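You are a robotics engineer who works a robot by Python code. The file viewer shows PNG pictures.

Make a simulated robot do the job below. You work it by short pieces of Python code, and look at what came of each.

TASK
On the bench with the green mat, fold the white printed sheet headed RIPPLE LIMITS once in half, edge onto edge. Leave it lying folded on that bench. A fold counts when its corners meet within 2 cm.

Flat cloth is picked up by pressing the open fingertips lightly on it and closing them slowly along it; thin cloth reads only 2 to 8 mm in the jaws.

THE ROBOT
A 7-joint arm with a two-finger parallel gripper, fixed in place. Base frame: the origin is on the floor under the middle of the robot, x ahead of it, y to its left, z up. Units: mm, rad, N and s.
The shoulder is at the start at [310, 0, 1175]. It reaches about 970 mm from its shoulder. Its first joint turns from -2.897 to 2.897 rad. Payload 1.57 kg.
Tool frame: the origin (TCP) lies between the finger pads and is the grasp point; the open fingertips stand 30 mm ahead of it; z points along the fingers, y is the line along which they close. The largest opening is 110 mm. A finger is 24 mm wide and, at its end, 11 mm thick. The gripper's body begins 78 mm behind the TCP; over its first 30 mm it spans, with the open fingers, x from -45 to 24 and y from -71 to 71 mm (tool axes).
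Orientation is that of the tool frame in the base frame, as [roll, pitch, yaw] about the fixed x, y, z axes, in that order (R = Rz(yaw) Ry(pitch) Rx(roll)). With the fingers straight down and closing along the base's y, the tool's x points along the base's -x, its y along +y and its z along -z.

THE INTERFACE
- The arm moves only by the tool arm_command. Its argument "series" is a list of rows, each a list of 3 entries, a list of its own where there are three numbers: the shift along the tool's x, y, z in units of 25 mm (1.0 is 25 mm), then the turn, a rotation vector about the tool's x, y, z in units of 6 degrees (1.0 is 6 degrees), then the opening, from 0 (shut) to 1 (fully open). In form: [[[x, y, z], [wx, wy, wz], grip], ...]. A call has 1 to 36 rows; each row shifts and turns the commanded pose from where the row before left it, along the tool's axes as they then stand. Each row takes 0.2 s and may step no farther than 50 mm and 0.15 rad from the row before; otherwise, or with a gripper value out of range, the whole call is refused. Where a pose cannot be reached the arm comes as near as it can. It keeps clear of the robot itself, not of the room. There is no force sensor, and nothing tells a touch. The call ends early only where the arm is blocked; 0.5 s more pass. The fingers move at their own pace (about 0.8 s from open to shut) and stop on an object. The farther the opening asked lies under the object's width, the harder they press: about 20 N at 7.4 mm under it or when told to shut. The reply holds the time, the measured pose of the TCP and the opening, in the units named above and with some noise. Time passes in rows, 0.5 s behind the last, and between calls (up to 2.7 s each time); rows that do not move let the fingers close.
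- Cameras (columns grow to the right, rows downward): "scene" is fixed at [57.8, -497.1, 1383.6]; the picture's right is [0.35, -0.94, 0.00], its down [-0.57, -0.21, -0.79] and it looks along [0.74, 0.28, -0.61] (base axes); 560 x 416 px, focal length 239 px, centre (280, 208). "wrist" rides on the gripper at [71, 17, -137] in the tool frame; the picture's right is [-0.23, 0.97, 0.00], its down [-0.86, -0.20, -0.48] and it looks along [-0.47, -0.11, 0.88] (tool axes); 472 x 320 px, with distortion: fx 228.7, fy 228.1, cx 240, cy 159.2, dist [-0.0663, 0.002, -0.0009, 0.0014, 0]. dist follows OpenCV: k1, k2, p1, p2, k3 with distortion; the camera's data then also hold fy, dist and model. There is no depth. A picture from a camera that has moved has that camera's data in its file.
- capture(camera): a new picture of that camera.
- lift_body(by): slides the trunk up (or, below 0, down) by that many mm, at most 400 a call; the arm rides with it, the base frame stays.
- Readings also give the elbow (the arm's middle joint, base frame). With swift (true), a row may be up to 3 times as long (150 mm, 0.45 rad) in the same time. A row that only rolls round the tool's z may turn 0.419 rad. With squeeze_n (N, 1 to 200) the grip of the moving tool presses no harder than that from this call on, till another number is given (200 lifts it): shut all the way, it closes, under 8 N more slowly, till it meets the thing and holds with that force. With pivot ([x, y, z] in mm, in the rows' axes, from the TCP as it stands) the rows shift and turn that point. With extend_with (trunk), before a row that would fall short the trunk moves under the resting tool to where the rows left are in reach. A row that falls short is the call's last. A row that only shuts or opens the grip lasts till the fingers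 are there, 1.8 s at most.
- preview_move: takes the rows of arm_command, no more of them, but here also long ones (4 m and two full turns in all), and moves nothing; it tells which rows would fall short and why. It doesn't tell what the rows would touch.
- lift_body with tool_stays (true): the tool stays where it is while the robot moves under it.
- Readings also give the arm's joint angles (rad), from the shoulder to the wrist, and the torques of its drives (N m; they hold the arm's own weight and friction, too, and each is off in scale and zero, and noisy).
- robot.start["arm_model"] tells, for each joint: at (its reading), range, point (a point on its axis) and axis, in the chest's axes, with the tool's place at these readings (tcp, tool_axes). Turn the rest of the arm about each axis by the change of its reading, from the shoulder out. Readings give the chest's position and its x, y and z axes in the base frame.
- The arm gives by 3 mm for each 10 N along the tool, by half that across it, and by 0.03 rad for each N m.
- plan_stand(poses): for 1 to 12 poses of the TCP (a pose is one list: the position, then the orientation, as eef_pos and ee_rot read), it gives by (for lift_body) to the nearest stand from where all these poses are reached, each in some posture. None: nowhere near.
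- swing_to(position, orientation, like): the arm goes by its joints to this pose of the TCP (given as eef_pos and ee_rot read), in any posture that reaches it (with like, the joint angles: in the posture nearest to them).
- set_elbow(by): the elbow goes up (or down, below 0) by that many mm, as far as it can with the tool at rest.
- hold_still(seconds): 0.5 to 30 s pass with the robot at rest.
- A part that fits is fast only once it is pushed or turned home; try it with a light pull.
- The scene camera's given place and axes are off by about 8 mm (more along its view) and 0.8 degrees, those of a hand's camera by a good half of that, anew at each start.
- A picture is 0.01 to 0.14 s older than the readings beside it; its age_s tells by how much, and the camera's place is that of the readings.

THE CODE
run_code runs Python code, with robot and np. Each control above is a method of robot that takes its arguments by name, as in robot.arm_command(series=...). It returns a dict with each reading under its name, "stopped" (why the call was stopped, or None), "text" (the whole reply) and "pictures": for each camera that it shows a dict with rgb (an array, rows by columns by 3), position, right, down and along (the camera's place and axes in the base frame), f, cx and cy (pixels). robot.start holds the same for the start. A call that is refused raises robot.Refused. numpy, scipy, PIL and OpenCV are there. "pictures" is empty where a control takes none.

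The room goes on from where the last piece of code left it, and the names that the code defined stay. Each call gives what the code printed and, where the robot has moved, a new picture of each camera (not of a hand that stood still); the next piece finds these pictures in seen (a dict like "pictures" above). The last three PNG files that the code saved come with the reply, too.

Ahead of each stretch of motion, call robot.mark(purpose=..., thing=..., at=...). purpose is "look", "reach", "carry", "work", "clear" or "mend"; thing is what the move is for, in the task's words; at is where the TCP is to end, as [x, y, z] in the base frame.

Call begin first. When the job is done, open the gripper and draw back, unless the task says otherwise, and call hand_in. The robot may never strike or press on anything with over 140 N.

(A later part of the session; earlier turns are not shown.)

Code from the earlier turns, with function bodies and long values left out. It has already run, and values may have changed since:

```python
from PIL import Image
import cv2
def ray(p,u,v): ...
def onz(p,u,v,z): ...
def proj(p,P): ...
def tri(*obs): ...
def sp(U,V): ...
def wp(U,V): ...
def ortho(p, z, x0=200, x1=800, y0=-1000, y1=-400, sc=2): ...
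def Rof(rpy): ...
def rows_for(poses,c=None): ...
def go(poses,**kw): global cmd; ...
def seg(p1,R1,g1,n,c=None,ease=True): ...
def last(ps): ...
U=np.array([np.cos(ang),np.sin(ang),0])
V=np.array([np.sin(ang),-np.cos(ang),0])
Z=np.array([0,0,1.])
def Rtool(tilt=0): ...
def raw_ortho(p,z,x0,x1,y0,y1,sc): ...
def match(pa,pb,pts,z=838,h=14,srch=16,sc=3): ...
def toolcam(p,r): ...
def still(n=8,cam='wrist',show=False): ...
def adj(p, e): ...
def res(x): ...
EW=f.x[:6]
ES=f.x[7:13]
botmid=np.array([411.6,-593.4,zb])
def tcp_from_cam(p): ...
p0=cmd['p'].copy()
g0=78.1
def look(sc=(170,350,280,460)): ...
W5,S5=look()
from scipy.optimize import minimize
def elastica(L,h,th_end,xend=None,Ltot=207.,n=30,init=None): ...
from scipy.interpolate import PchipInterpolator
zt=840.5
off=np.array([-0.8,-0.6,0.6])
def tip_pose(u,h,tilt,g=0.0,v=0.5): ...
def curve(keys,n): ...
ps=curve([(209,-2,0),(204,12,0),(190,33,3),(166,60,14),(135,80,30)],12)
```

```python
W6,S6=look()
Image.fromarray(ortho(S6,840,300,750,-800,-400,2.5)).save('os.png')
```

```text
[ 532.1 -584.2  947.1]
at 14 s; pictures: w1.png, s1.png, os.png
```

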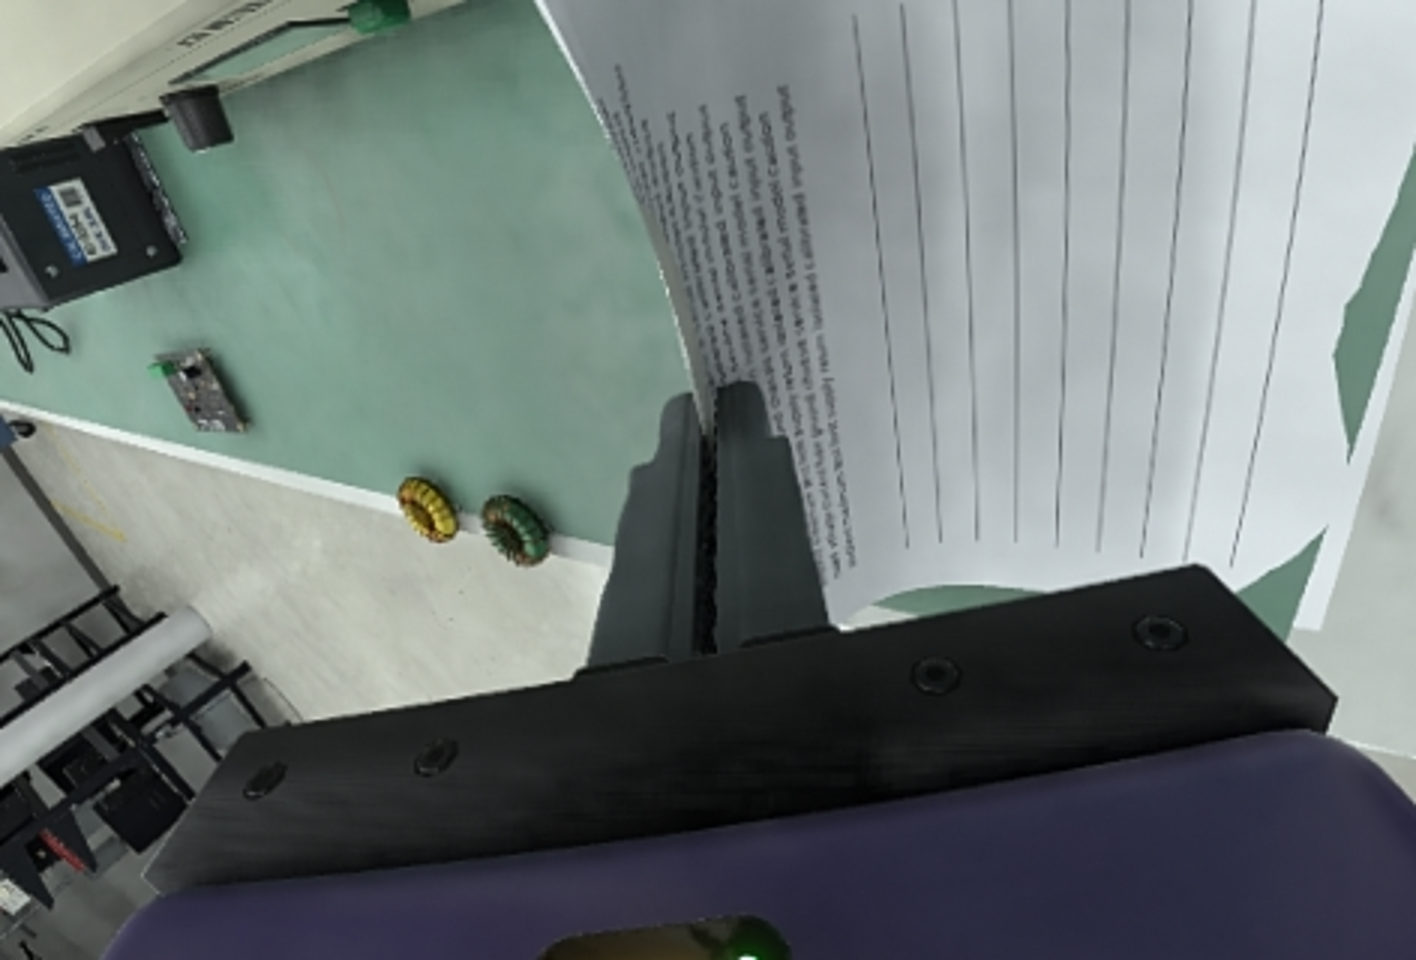

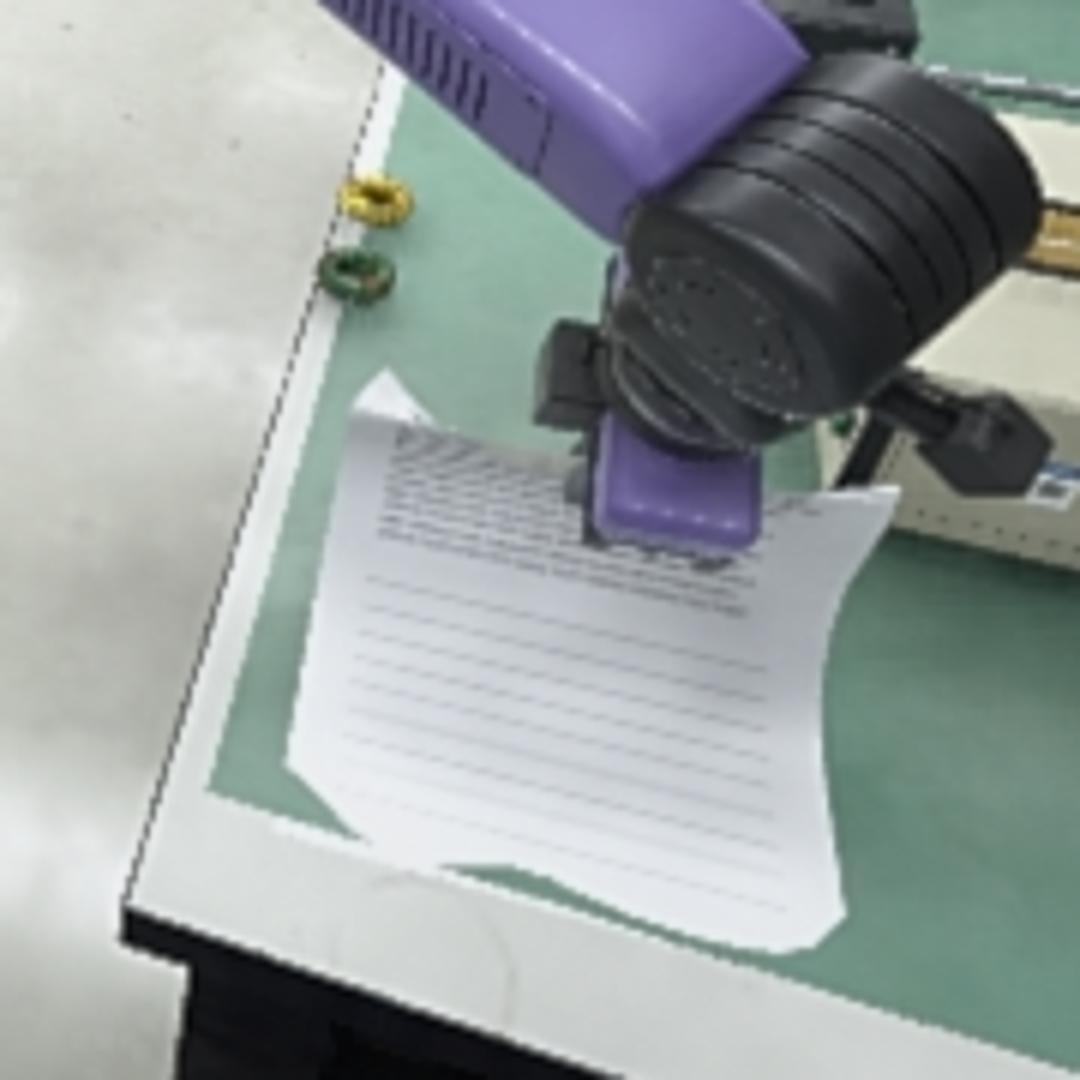

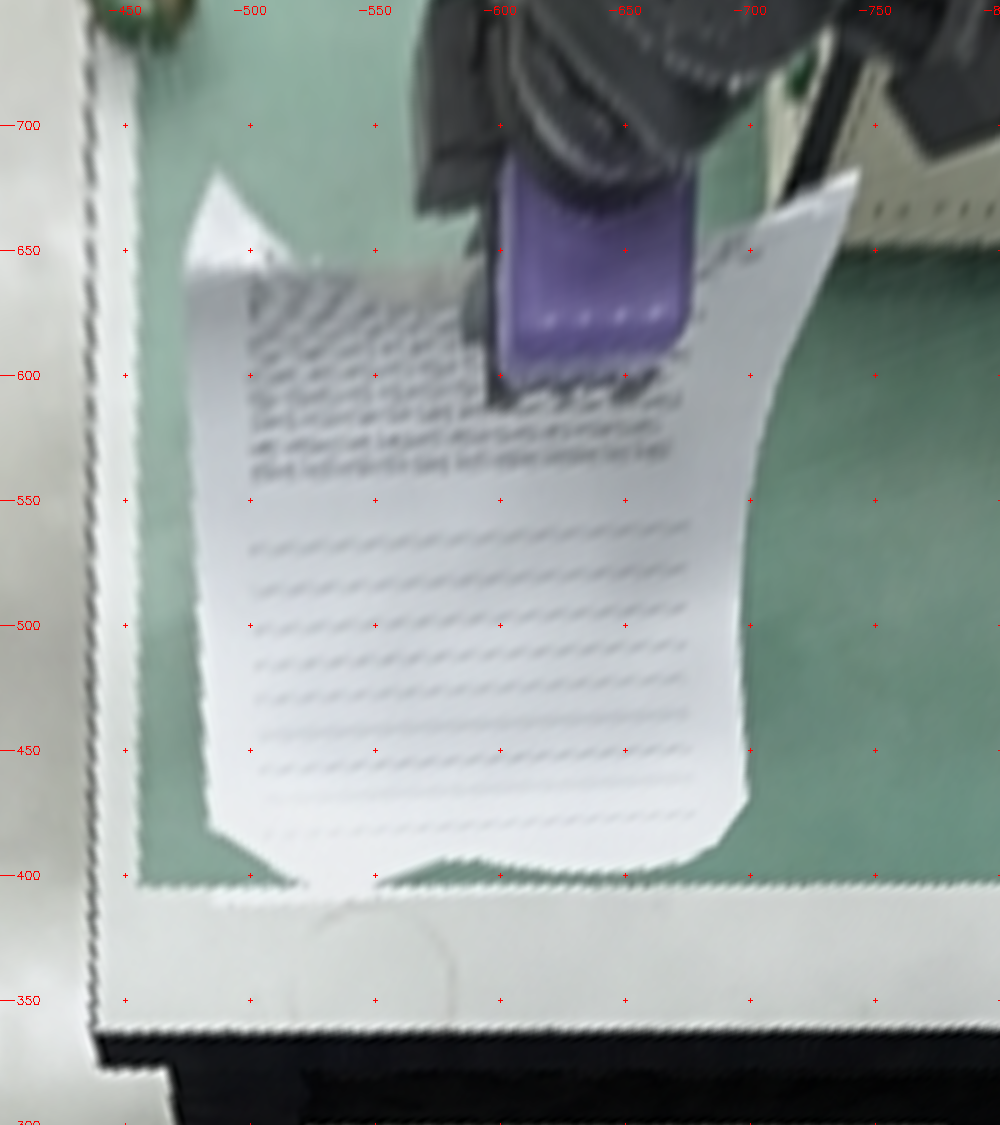

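```python
def wq(W,Uu,Vv): return (W,(Uu+.5)/3-.5,(Vv+.5)/3-.5)
def sq(S,Uu,Vv,sc=(170,350,280,460)): return (S,sc[2]+(Uu+.5)/6-.5,sc[0]+(Vv+.5)/6-.5)
def loc(P): 
    d=np.array(P)-np.array([botmid[0],botmid[1],zt]);return np.array([d@U,d@V,d[2]]).round(1)
wl=[(835,578),(852,566),(907,548),(940,543),(977,540),(1016,542),(1058,547),(1099,552),(1141,557),(1185,562),(1232,566)]
sl=[(379,520),(378,536),(367,578),(362,607),(359,633),(353,657),(350,682),(348,709),(345,735),(342,762),(338,786)]
for a,b in zip(wl,sl):
    X,e=tri(wq(W6,*a),sq(S6,*b));print(loc(X),e)
for a,b in [((855,15),(768,668)),((903,5),(770,699)),((783,85),(748,614))]:
    X,e=tri(wq(W6,*a),sq(S6,*b));print('right',loc(X),e)
print('BL',loc(onz(*wq(W6,1322,630),839.5)))
```

```text
[133.1 -84.6  34.1] [1.6, 1.6]
[129.1 -83.7  27.2] [1.4, 1.4]
[114.1 -85.1  12.2] [0.0, 0.0]
[103.  -85.6   5.4] [0.6, 0.6]
[ 90.5 -85.3   1.8] [0.3, 0.3]
[ 77.6 -86.3  -0.2] [0.2, 0.2]
[ 63.4 -86.3   0.3] [0.3, 0.3]
[ 49.8 -86.2   0.3] [0.3, 0.3]
[ 36.8 -86.3   0.2] [0.5, 0.5]
[ 23.7 -86.4   0. ] [0.7, 0.7]
[ 11.  -86.5   0.5] [0.1, 0.1]
right [109.6  87.   14.7] [0.8, 0.8]
right [98.  87.3  9.3] [0.0, 0.0]
right [125.7  75.6  28.9] [0.3, 0.3]
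BL [ -17.2 -109.4   -1. ]
at 14 s; pictures: none, as the robot has not moved
```

```python
obs=np.array([[133.1,34.1],[129.1,27.2],[114.1,12.2],[103,5.4],[90.5,1.8],[77.6,0],[125.7,28.9],[109.6,14.7],[98,9.3]])+[17,0]
im=np.full((500,1000,3),255,np.uint8)
def draw(x,y,c): cv2.polylines(im,[np.c_[x*4+100,480-y*4].astype(np.int32)],False,c,1,cv2.LINE_AA)
for (L,th),c in zip([(20,105),(30,105),(45,105),(70,105),(30,120),(45,120)],[(255,0,0),(0,160,0),(0,0,255),(0,0,0),(0,200,200),(200,0,200)]):
    t,(x,y),e=elastica(L,80,np.radians(th),152,Ltot=209)
    t2,_,e2=elastica(L,80,np.radians(th),151,Ltot=209,init=t)
    print(L,th,'push force (mm of sheet weight)',round(e2-e,1));draw(x,y,c)
for o in obs: cv2.circle(im,(int(o[0]*4+100),int(480-o[1]*4)),3,(255,120,0),-1)
Image.fromarray(im).save('m.png')
for L in (30,45):
  print('L',L)
  for xe,h,tl in [(130,80,45),(130,90,60),(110,80,45),(110,80,60),(110,90,75),(110,60,60),(90,70,45),(90,70,60),(90,70,75),(90,50,60),(72,60,60),(72,60,75),(72,40,60),(72,25,55),(72,15,45)]:
    th=np.radians(90+tl-12)
    n=30;init=np.clip(np.linspace(-2,3,n),0,1)*np.radians(170)
    t,(x,y),e=elastica(L,h,th,xe,Ltot=209,init=init)
    _,_,e2=elastica(L,h,th,xe-1,Ltot=209,init=t);_,_,e3=elastica(L,h+1,th,xe,Ltot=209,init=t)
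    N=209-(e3-e);print('  ',xe,h,tl,'F',round(e2-e),'N',round(N),'ratio',round((e2-e)/N,2),'xmax',x.max().round(),'ymax',y.max().round())
```

```text
20 105 push force (mm of sheet weight) -11.5
30 105 push force (mm of sheet weight) -8.1
45 105 push force (mm of sheet weight) 5.6
70 105 push force (mm of sheet weight) 62.7
30 120 push force (mm of sheet weight) -20.1
45 120 push force (mm of sheet weight) -29.2
L 30
   130 80 45 F 14 N 143 ratio 0.1 xmax 142.0 ymax 80.0
   130 90 60 F -5 N 112 ratio -0.05 xmax 140.0 ymax 90.0
   110 80 45 F 26 N 159 ratio 0.16 xmax 134.0 ymax 80.0
   110 80 60 F 21 N 151 ratio 0.14 xmax 135.0 ymax 80.0
   110 90 75 F 9 N 124 ratio 0.07 xmax 130.0 ymax 90.0
   110 60 60 F 29 N 196 ratio 0.15 xmax 144.0 ymax 60.0
   90 70 45 F 30 N 186 ratio 0.16 xmax 131.0 ymax 70.0
   90 70 60 F 28 N 178 ratio 0.16 xmax 131.0 ymax 70.0
   90 70 75 F 26 N 169 ratio 0.15 xmax 131.0 ymax 70.0
   90 50 60 F 25 N 216 ratio 0.12 xmax 138.0 ymax 50.0
   72 60 60 F 26 N 193 ratio 0.14 xmax 127.0 ymax 60.0
   72 60 75 F 26 N 185 ratio 0.14 xmax 127.0 ymax 60.0
   72 40 60 F 16 N 222 ratio 0.07 xmax 132.0 ymax 40.0
   72 25 55 F 3 N 243 ratio 0.01 xmax 133.0 ymax 25.0
   72 15 45 F -13 N 256 ratio -0.05 xmax 132.0 ymax 22.0
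L 45
   130 80 45 F 35 N 177 ratio 0.2 xmax 144.0 ymax 80.0
   130 90 60 F -13 N 116 ratio -0.11 xmax 142.0 ymax 90.0
   110 80 45 F 54 N 215 ratio 0.25 xmax 136.0 ymax 80.0
   110 80 60 F 39 N 190 ratio 0.2 xmax 136.0 ymax 80.0
   110 90 75 F 6 N 133 ratio 0.05 xmax 133.0 ymax 90.0
   110 60 60 F 59 N 292 ratio 0.2 xmax 144.0 ymax 60.0
   90 70 45 F 58 N 273 ratio 0.21 xmax 132.0 ymax 70.0
   90 70 60 F 50 N 249 ratio 0.2 xmax 132.0 ymax 70.0
   90 70 75 F 41 N 223 ratio 0.18 xmax 131.0 ymax 70.0
   90 50 60 F 41 N 342 ratio 0.12 xmax 138.0 ymax 50.0
   72 60 60 F 41 N 283 ratio 0.14 xmax 127.0 ymax 60.0
   72 60 75 F 38 N 258 ratio 0.15 xmax 126.0 ymax 60.0
   72 40 60 F 14 N 355 ratio 0.04 xmax 131.0 ymax 40.0
   72 25 55 F -29 N 413 ratio -0.07 xmax 132.0 ymax 27.0
   72 15 45 F -75 N 453 ratio -0.16 xmax 132.0 ymax 24.0
at 14 s; pictures: m.png
```

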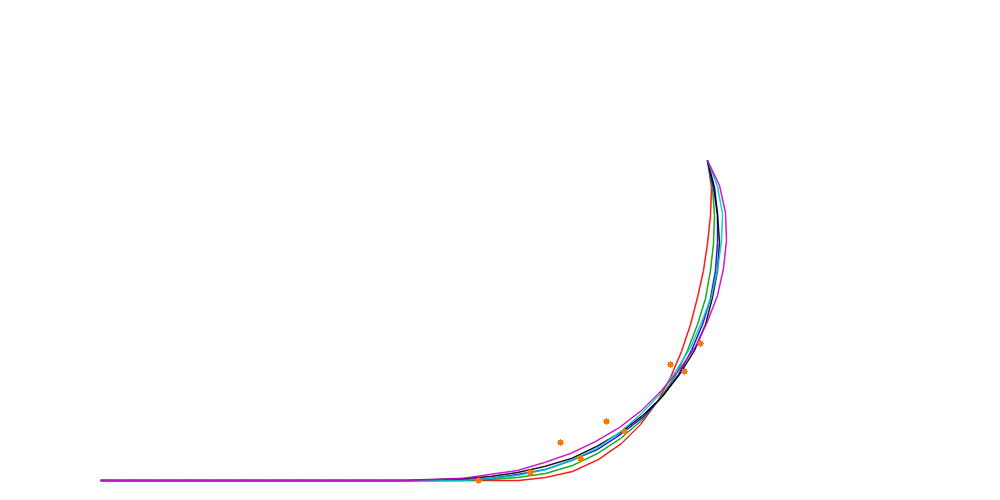

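```python
ps=curve([(135,80,30),(118,86,48),(98,80,60),(80,66,64)],12)
pv=robot.preview_move(series=rows_for(ps+curve([(80,66,64),(60,40,60),(52,15,48)],8))[0]);print(pv['text'])
if 'every row is in reach' in pv['text']:
    r=go(ps)
    robot.capture(camera='wrist')
    W7,S7=look((170,370,280,480))
```

```text
every row is in reach
clock: 17.0
eef_pos: [462.6, -590.5, 921.0]
ee_rot: [-2.022, 0.0, -1.497]
opening: 1.8
joint angles: [1.185, 1.669, 2.173, 1.265, 1.96, 1.932, -0.909]
joint torques: [2.56, 24.13, -6.68, -3.82, 0.54, 1.17, -0.01]
elbow: [422.9, -365.4, 1189.8]
joints allow a turn about the tool's z of: [3.84, -2.094]
trunk travel left (down, up): [-350.0, 260.0]
chest position: [309.9, -2.0, 1173.8]
chest axes: [[1.0, 0.0, -0.0003], [0.0, 1.0, 0.001], [0.0003, -0.001, 1.0]]
stopped None cmd [ 463.7 -590.5  920.3] err [-1.1  0.   0.7] rot err [ 0.0002 -0.0026 -0.0013]
[ 463.8 -590.3  920.9]
at 18 s; pictures: scene, wrist, w1.png, s1.png
```

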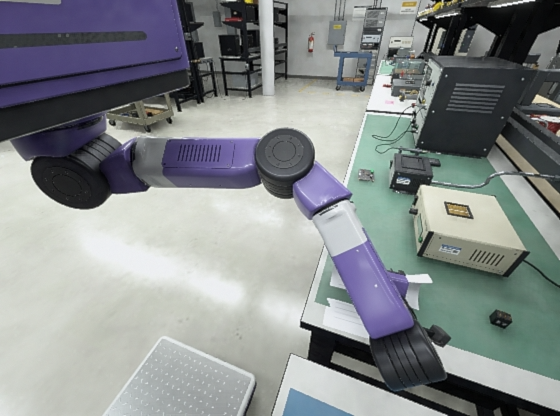

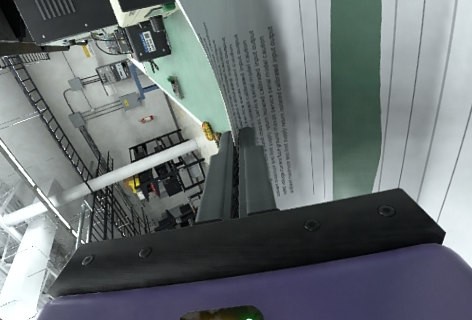

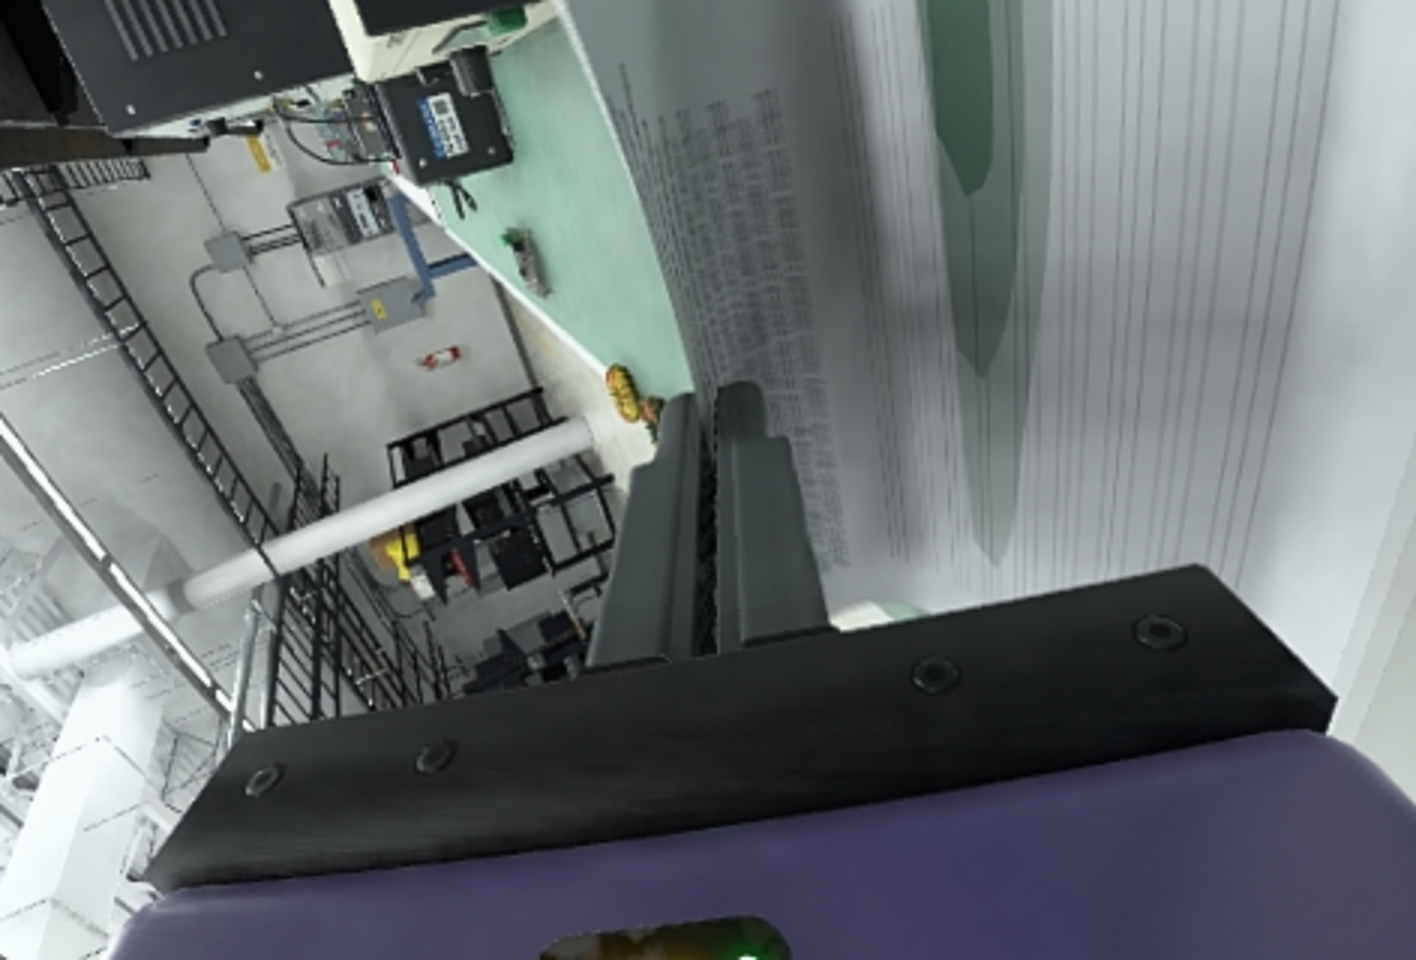

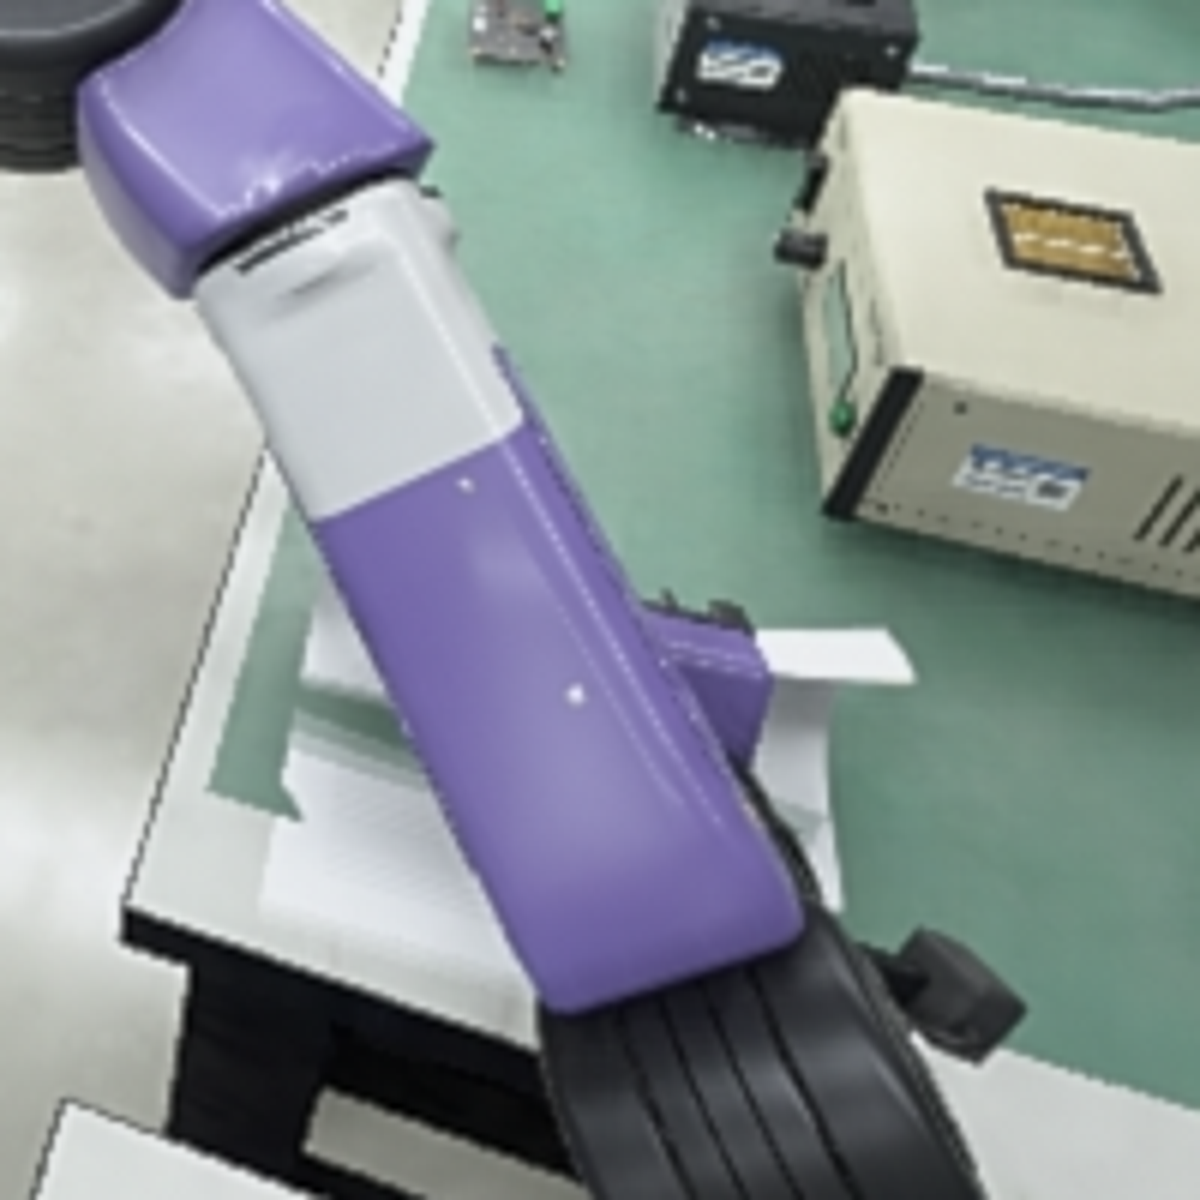

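```python
def look1(sc=(170,370,280,480),k=6):
    W=robot.capture(camera='wrist')['pictures']['wrist'];S=robot.capture(camera='scene')['pictures']['scene']
    Image.fromarray(W['rgb']).resize((472*3,320*3),Image.BICUBIC).save('w1.png')
    Image.fromarray(S['rgb'][sc[0]:sc[1],sc[2]:sc[3]]).resize(((sc[3]-sc[2])*k,(sc[1]-sc[0])*k),Image.BICUBIC).save('s1.png')
    return adj(W,EW),adj(S,ES)
W7,S7=look1()
Image.fromarray(ortho(S7,840,250,700,-800,-400,2.5)).save('os.png')
```

```text
at 18 s; pictures: w1.png, s1.png, os.png
```

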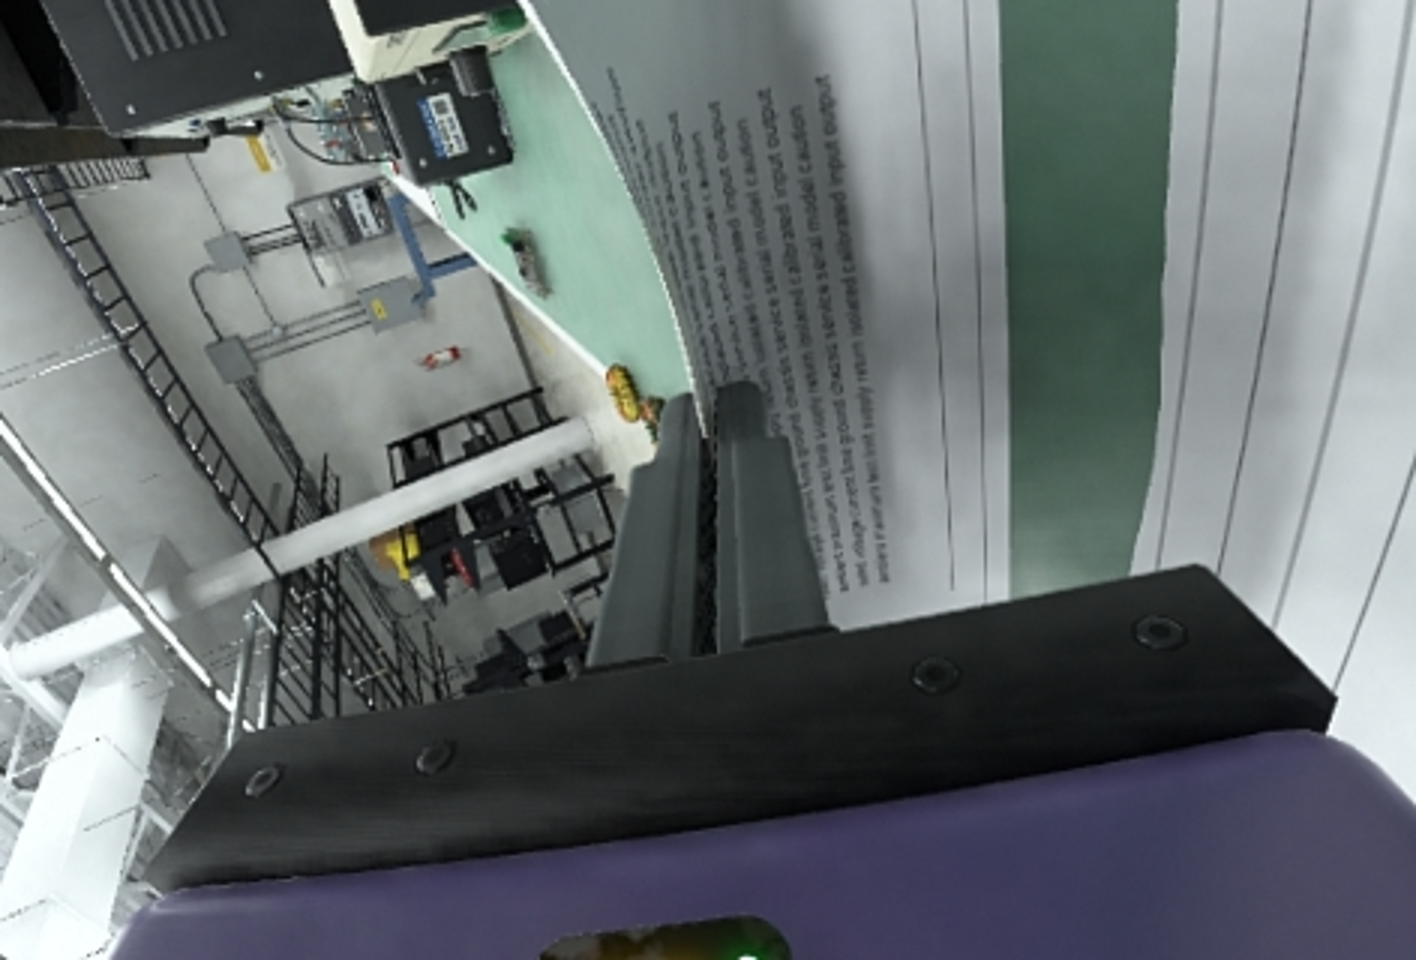

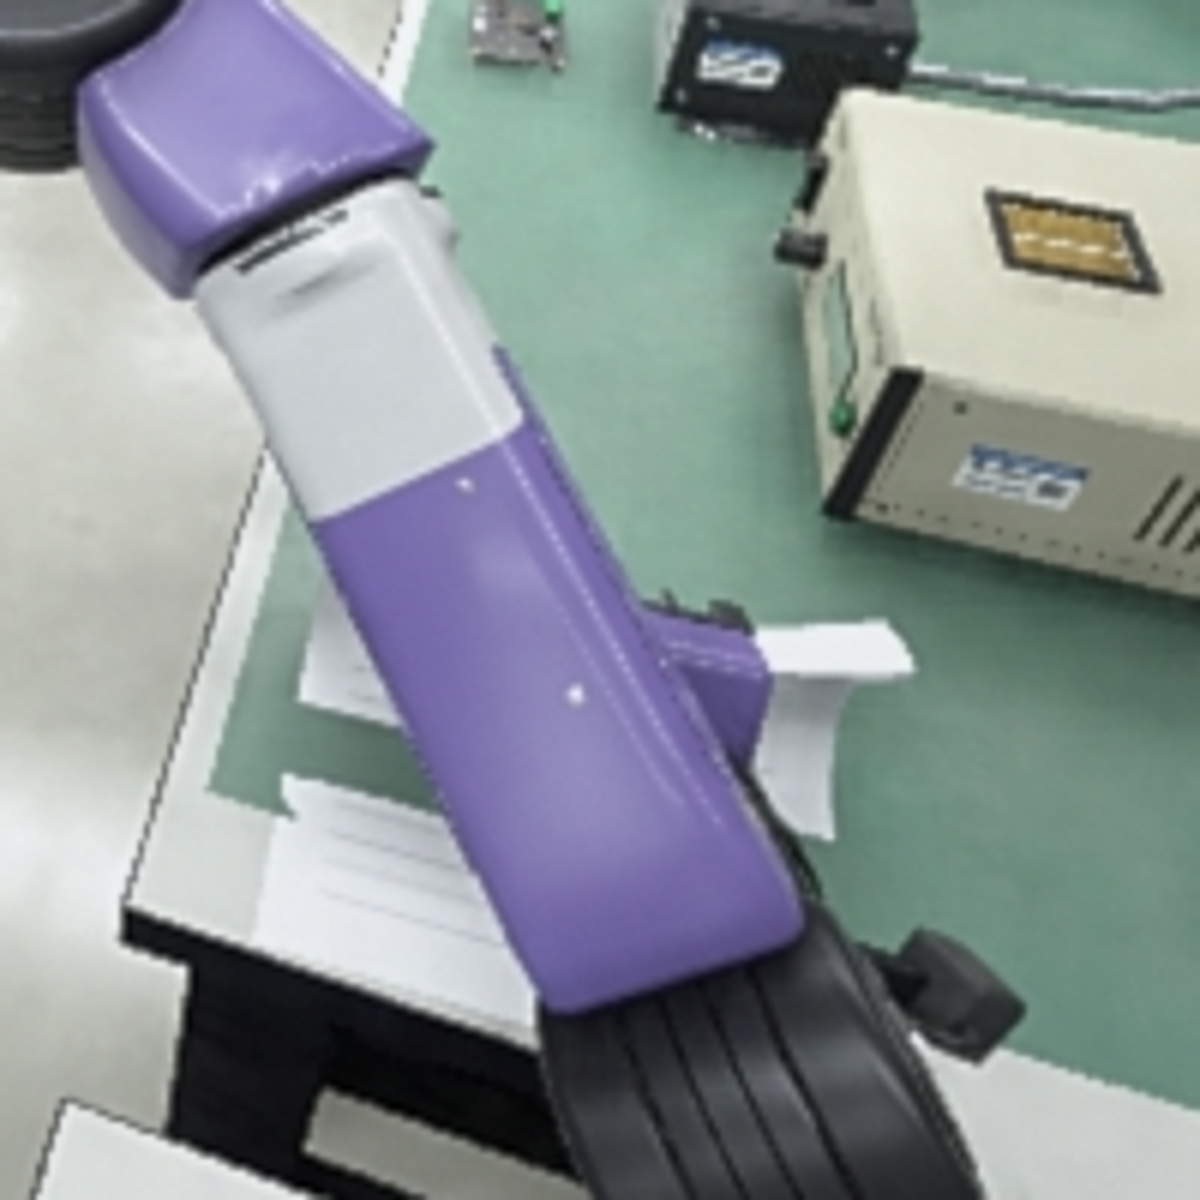

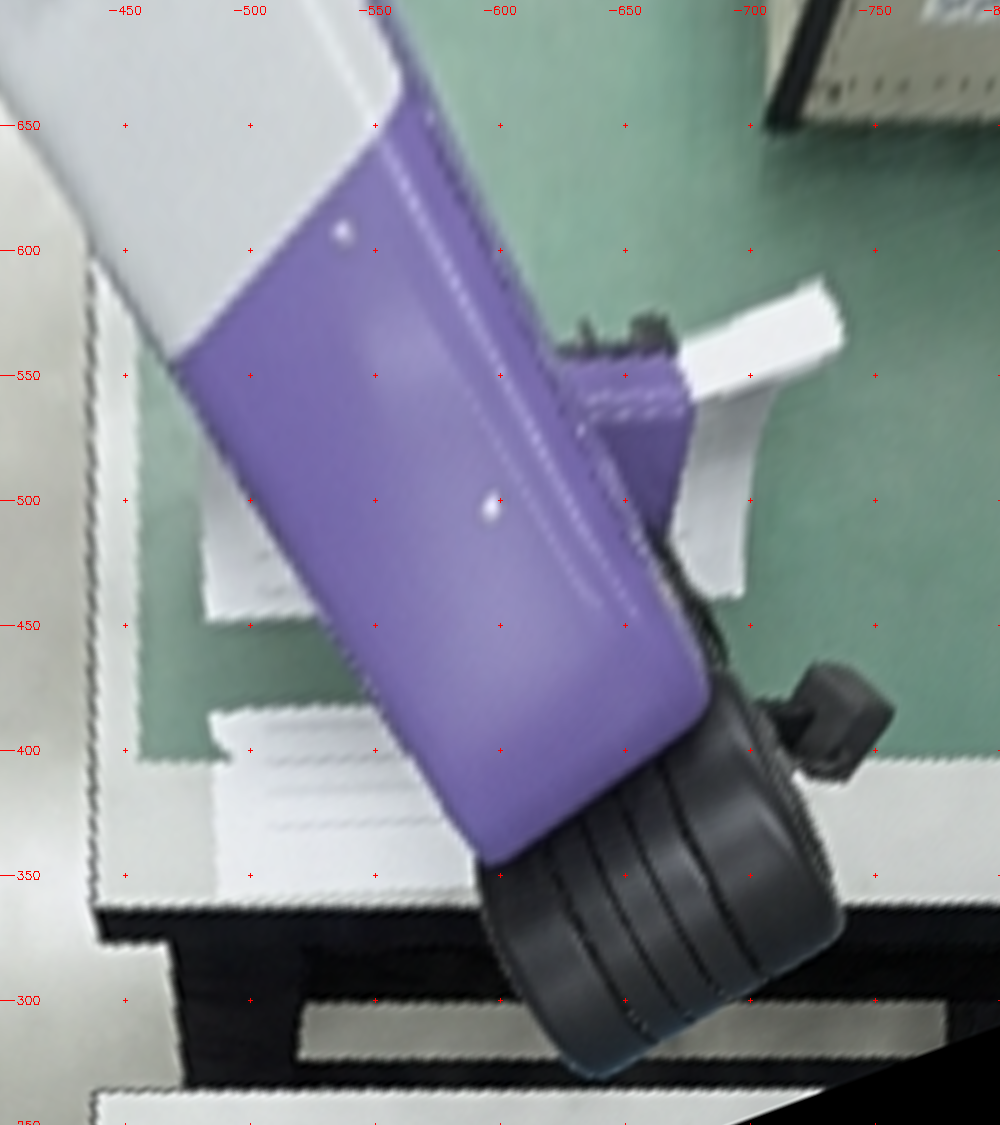

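```python
def disc(L,hh,tilt,xend=None,ncell=6,Ltot=209.5,init=None):
    ds=Ltot/ncell;te=np.radians(90+tilt)
    def xy(t): return np.r_[0,np.cumsum(np.cos(t))*ds],np.r_[0,np.cumsum(np.sin(t))*ds]
    sc=L**3/ds
    def E(t):
        x,y=xy(t);k=np.diff(np.r_[t,te])
        return (sc*np.sum(1-np.cos(k))+np.sum((y[1:]+y[:-1])/2)*ds)/1e4
    cons=[{'type':'ineq','fun':lambda v:xy(v)[1][1:-1]/30},{'type':'eq','fun':lambda v:(xy(v)[1][-1]-hh)/30}]
    if xend is not None: cons.append({'type':'eq','fun':lambda v:(xy(v)[0][-1]-xend)/30})
    t0=init if init is not None else te*np.clip(np.linspace(-1,0.9,ncell),0,1)
    o=minimize(E,t0,constraints=cons,method='SLSQP',options={'maxiter':500,'ftol':1e-10})
    return o.x,xy(o.x),o.fun*1e4
for nc in (6,7,9):
  for L in (40,60,100):
    print(nc,L,[ (disc(L,hh,tl,None,nc)[1][0][-1].round(), np.degrees(disc(L,hh,tl,None,nc)[0]).round().tolist()) for hh,tl in((80,30),(66,64))])
L=70
for name,path in {'A':[(143,66,60),(130,68,60),(115,66,60),(100,62,60),(85,52,57),(75,40,53),(70,28,50),(70,18,47),(70,8,45)],
                  'B':[(143,66,60),(130,85,60),(115,92,60),(100,88,60),(85,75,57),(75,55,53),(70,35,50),(70,18,47),(70,8,45)],
                  'C':[(143,66,60),(130,55,60),(115,45,60),(100,35,60),(85,25,57),(75,18,53),(70,12,50),(70,8,45)]}.items():
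    t=None;print(name)
    for xe,hh,tl in path:
        t,(x,y),e=disc(L,hh,tl,xe,init=t);e2=disc(L,hh,tl,xe-.5,init=t)[2];e3=disc(L,hh+.5,tl,xe,init=t)[2]
        F=(e2-e)*2;N=209-(e3-e)*2
        print('  ',xe,hh,tl,'F',round(F),'N',round(N),'ratio',round(F/N,2),np.degrees(t).round())
print(loc(onz(*sq(S7,252,940),840)), loc(onz(*sq(S7,530,1020),840)))
```

```text
6 40 [(np.float64(152.0), [-0.0, 0.0, 0.0, 23.0, 63.0, 91.0]), (np.float64(155.0), [-0.0, -0.0, 0.0, 6.0, 53.0, 99.0])]
6 60 [(np.float64(156.0), [-0.0, -0.0, 2.0, 25.0, 57.0, 89.0]), (np.float64(155.0), [-0.0, 0.0, -0.0, 10.0, 48.0, 102.0])]
6 100 [(np.float64(160.0), [-0.0, -0.0, 6.0, 24.0, 52.0, 86.0]), (np.float64(154.0), [-0.0, -0.0, 0.0, 11.0, 47.0, 104.0])]
7 40 [(np.float64(151.0), [-0.0, 0.0, -0.0, 6.0, 38.0, 70.0, 94.0]), (np.float64(154.0), [-0.0, -0.0, 0.0, -0.0, 20.0, 63.0, 104.0])]
7 60 [(np.float64(156.0), [0.0, -0.0, 0.0, 11.0, 35.0, 64.0, 92.0]), (np.float64(152.0), [-0.0, -0.0, -0.0, 0.0, 22.0, 62.0, 109.0])]
7 100 [(np.float64(159.0), [-0.0, -0.0, 1.0, 13.0, 33.0, 60.0, 90.0]), (np.float64(151.0), [-0.0, -0.0, -0.0, 1.0, 22.0, 61.0, 111.0])]
9 40 [(np.float64(151.0), [-0.0, -0.0, 0.0, 0.0, 7.0, 30.0, 57.0, 79.0, 97.0]), (np.float64(151.0), [0.0, -0.0, 0.0, -0.0, -0.0, 13.0, 44.0, 79.0, 112.0])]
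9 60 [(np.float64(154.0), [0.0, -0.0, 0.0, 0.0, 11.0, 30.0, 52.0, 75.0, 97.0]), (np.float64(148.0), [-0.0, 0.0, 0.0, 0.0, 0.0, 16.0, 44.0, 80.0, 118.0])]
9 100 [(np.float64(157.0), [0.0, 0.0, -0.0, 3.0, 13.0, 28.0, 48.0, 71.0, 96.0]), (np.float64(147.0), [0.0, 0.0, 0.0, 0.0, 1.0, 16.0, 44.0, 81.0, 121.0])]
A
   143 66 60 F 47 N 292 ratio 0.16 [ -0.  -0.  -0.   9.  57. 116.]
   130 68 60 F 62 N 317 ratio 0.2 [ -0.  -0.  -0.  12.  70. 127.]
   115 66 60 F 63 N 348 ratio 0.18 [  0.   0.  -0.  13.  87. 138.]
   100 62 60 F 49 N 351 ratio 0.14 [ -0.   0.  -0.  15. 106. 146.]
   85 52 57 F 51 N 324 ratio 0.16 [ -0.  -0.   0.  15. 130. 153.]
   75 40 53 F 109 N 283 ratio 0.38 [ -0.  -0.  -0.  17. 150. 159.]
   70 28 50 F 223 N 261 ratio 0.85 [ -0.  -0.   0.  19. 166. 166.]
   70 18 47 F 386 N 233 ratio 1.66 [ -0.   0.   0.  12. 174. 168.]
   70 8 45 F 889 N 208 ratio 4.27 [ -0.  -0.   0.   5. 179. 173.]
B
   143 66 60 F 47 N 292 ratio 0.16 [ -0.  -0.  -0.   9.  57. 116.]
   130 85 60 F 20 N 202 ratio 0.1 [  0.  -0.   3.  31.  74. 115.]
   115 92 60 F 34 N 207 ratio 0.16 [  0.   0.   8.  41.  85. 122.]
   100 88 60 F 56 N 244 ratio 0.23 [  0.   0.   5.  45.  99. 133.]
   85 75 57 F 77 N 297 ratio 0.26 [  0.   0.  -0.  44. 117. 146.]
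   75 55 53 F 93 N 321 ratio 0.29 [  0.   0.  -0.  33. 140. 157.]
   70 35 50 F 172 N 284 ratio 0.61 [  0.  -0.   0.  24. 161. 164.]
   70 18 47 F 386 N 233 ratio 1.66 [  0.   0.  -0.  12. 174. 168.]
   70 8 45 F 889 N 208 ratio 4.27 [  0.   0.  -0.   5. 179. 173.]
C
   143 66 60 F 47 N 292 ratio 0.16 [ -0.  -0.  -0.   9.  57. 116.]
   130 55 60 F 94 N 383 ratio 0.25 [ -0.   0.   0.  -0.  63. 137.]
   115 45 60 F 81 N 517 ratio 0.16 [  0.   0.  -0.  -0.  76. 161.]
   100 35 60 F -65 N 607 ratio -0.11 [  0.  -0.   0.  -0.  98. 179.]
   85 25 57 F -320 N 584 ratio -0.55 [ -0.  -0.   0.  -0. 125. 186.]
   75 18 53 F -584 N 508 ratio -1.15 [  0.  -0.  -0.   0. 148. 180.]
   70 12 50 F 564 N 214 ratio 2.64 [ -0.   0.   0.   8. 177. 171.]
   70 8 45 F 889 N 208 ratio 4.27 [  0.   0.  -0.   5. 179. 173.]
[ -62.2 -111.4   -0.5] [-63.3  -9.9  -0.5]
at 18 s; pictures: none, as the robot has not moved
```

```python
u0=-63
ps=[tip_pose(u0+a,h,t,v=-1) for a,h,t in [(127,64,63),(104,58,61),(85,46,58),(73,32,54),(67,19,50),(65,11,46)]]
pv=robot.preview_move(series=rows_for(ps)[0]);print(pv['text'])
if 'every row is in reach' in pv['text']:
    robot.mark(purpose="work",thing="fold the RIPPLE LIMITS sheet, far edge onto near edge",at=ps[-1][0].round().tolist())
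    r=go(ps)
    W8,S8=look1((200,416,280,496),5)
```

```text
every row is in reach
clock: 19.9
eef_pos: [391.2, -594.3, 873.3]
ee_rot: [-2.335, -0.002, -1.498]
opening: 1.8
joint angles: [1.201, 1.653, 2.068, 1.271, 1.806, 1.782, -0.958]
joint torques: [1.36, 23.95, -7.0, -3.24, 0.48, 0.93, 0.04]
elbow: [416.2, -367.1, 1179.2]
joints allow a turn about the tool's z of: [3.84, -2.094]
trunk travel left (down, up): [-350.0, 260.0]
chest position: [309.8, -0.6, 1165.7]
chest axes: [[1.0, -0.0001, -0.0003], [0.0001, 1.0, 0.0011], [0.0003, -0.0011, 1.0]]
stopped None cmd [ 391.2 -594.5  872.9] err [0.  0.2 0.4] rot err [-0.0017 -0.0039 -0.0022]
at 20 s; pictures: scene, wrist, w1.png, s1.png
```

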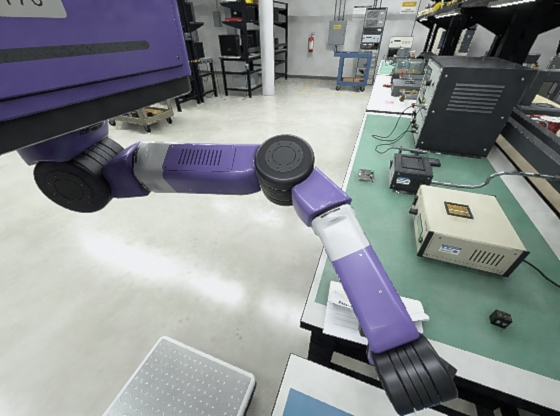

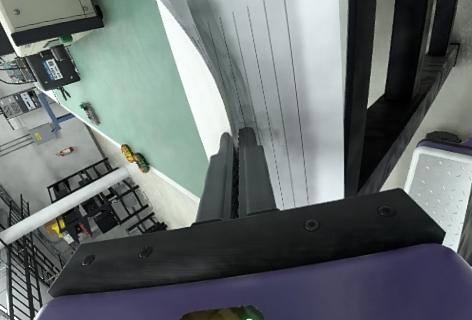

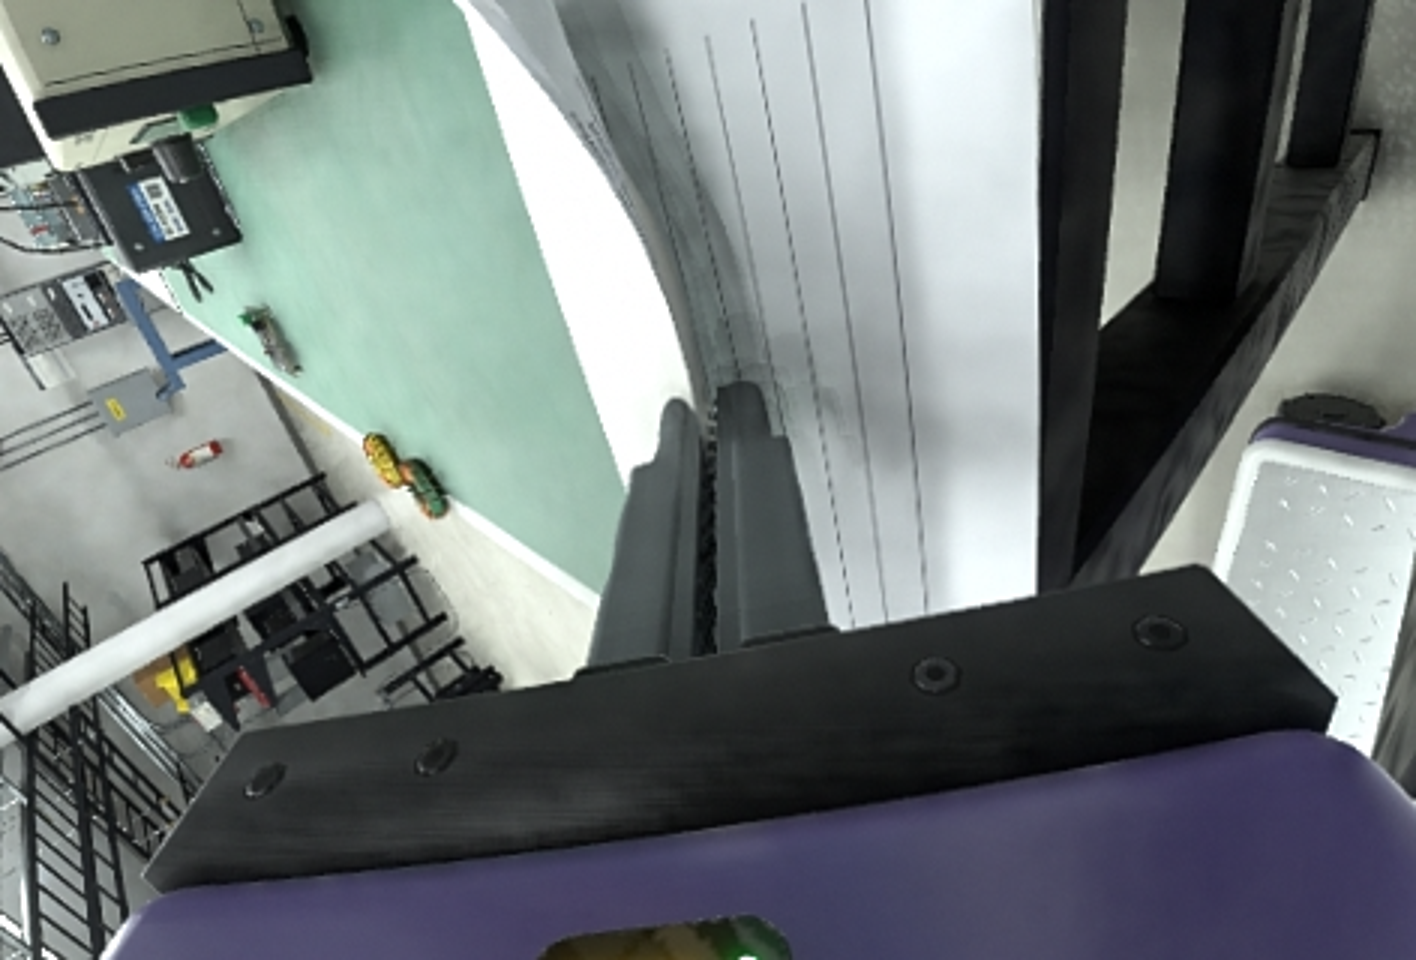

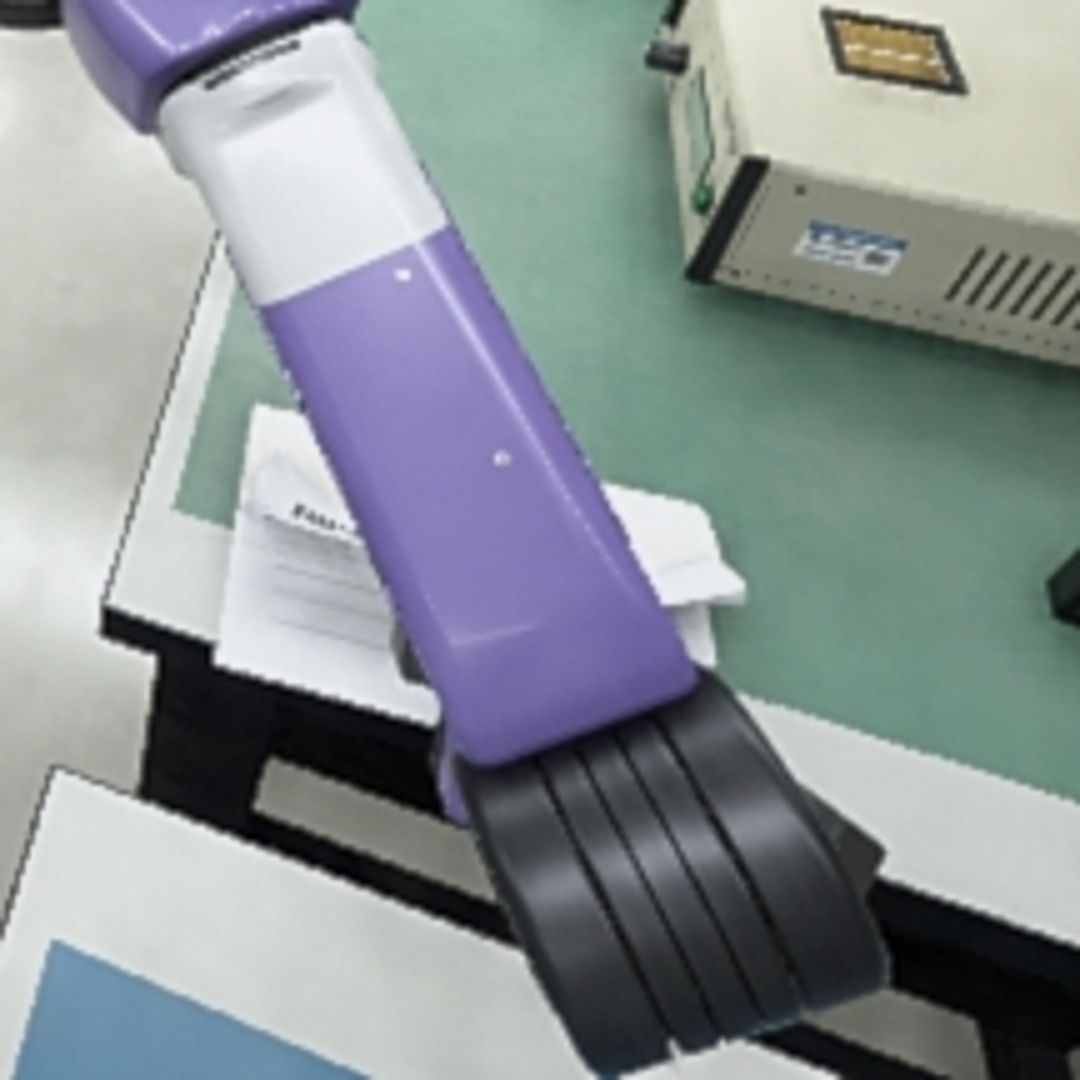

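```python
W8b,S8b=look1((260,360,310,450),9)
print(np.abs(W8b['rgb'].astype(int)-W8['rgb']).mean())
a=ortho(S8b,840,280,580,-760,-420,2.5);b=ortho(W8b,840,280,580,-760,-420,2.5)
Image.fromarray(np.hstack([a,b])).save('os.png')
for q in [(1040,10),(1037,300),(1037,590)]: print('near edge',loc(onz(*wq(W8b,*q),840)))
for q in [(866,5),(927,610)]: print('last line',loc(onz(*wq(W8b,*q),840)))
for q in [(466,15),(620,475)]: print('fold',[loc(onz(*wq(W8b,*q),z)) for z in (842,850,860)])
```

```text
12.185560116525425
near edge [-78.9  76.5  -0.5]
near edge [-77.1  32.6  -0.5]
near edge [-76.9 -32.3  -0.5]
last line [-49.4  83.7  -0.5]
last line [-48.1 -50.6  -0.5]
fold [array([ 82. , 114.7,   1.5]), array([ 67.2, 111.8,   9.5]), array([ 48.8, 108.1,  19.5])]
fold [array([ 80.3, -39.2,   1.5]), array([ 65.6, -31.3,   9.5]), array([ 47.3, -21.4,  19.5])]
at 20 s; pictures: w1.png, s1.png, os.png
```

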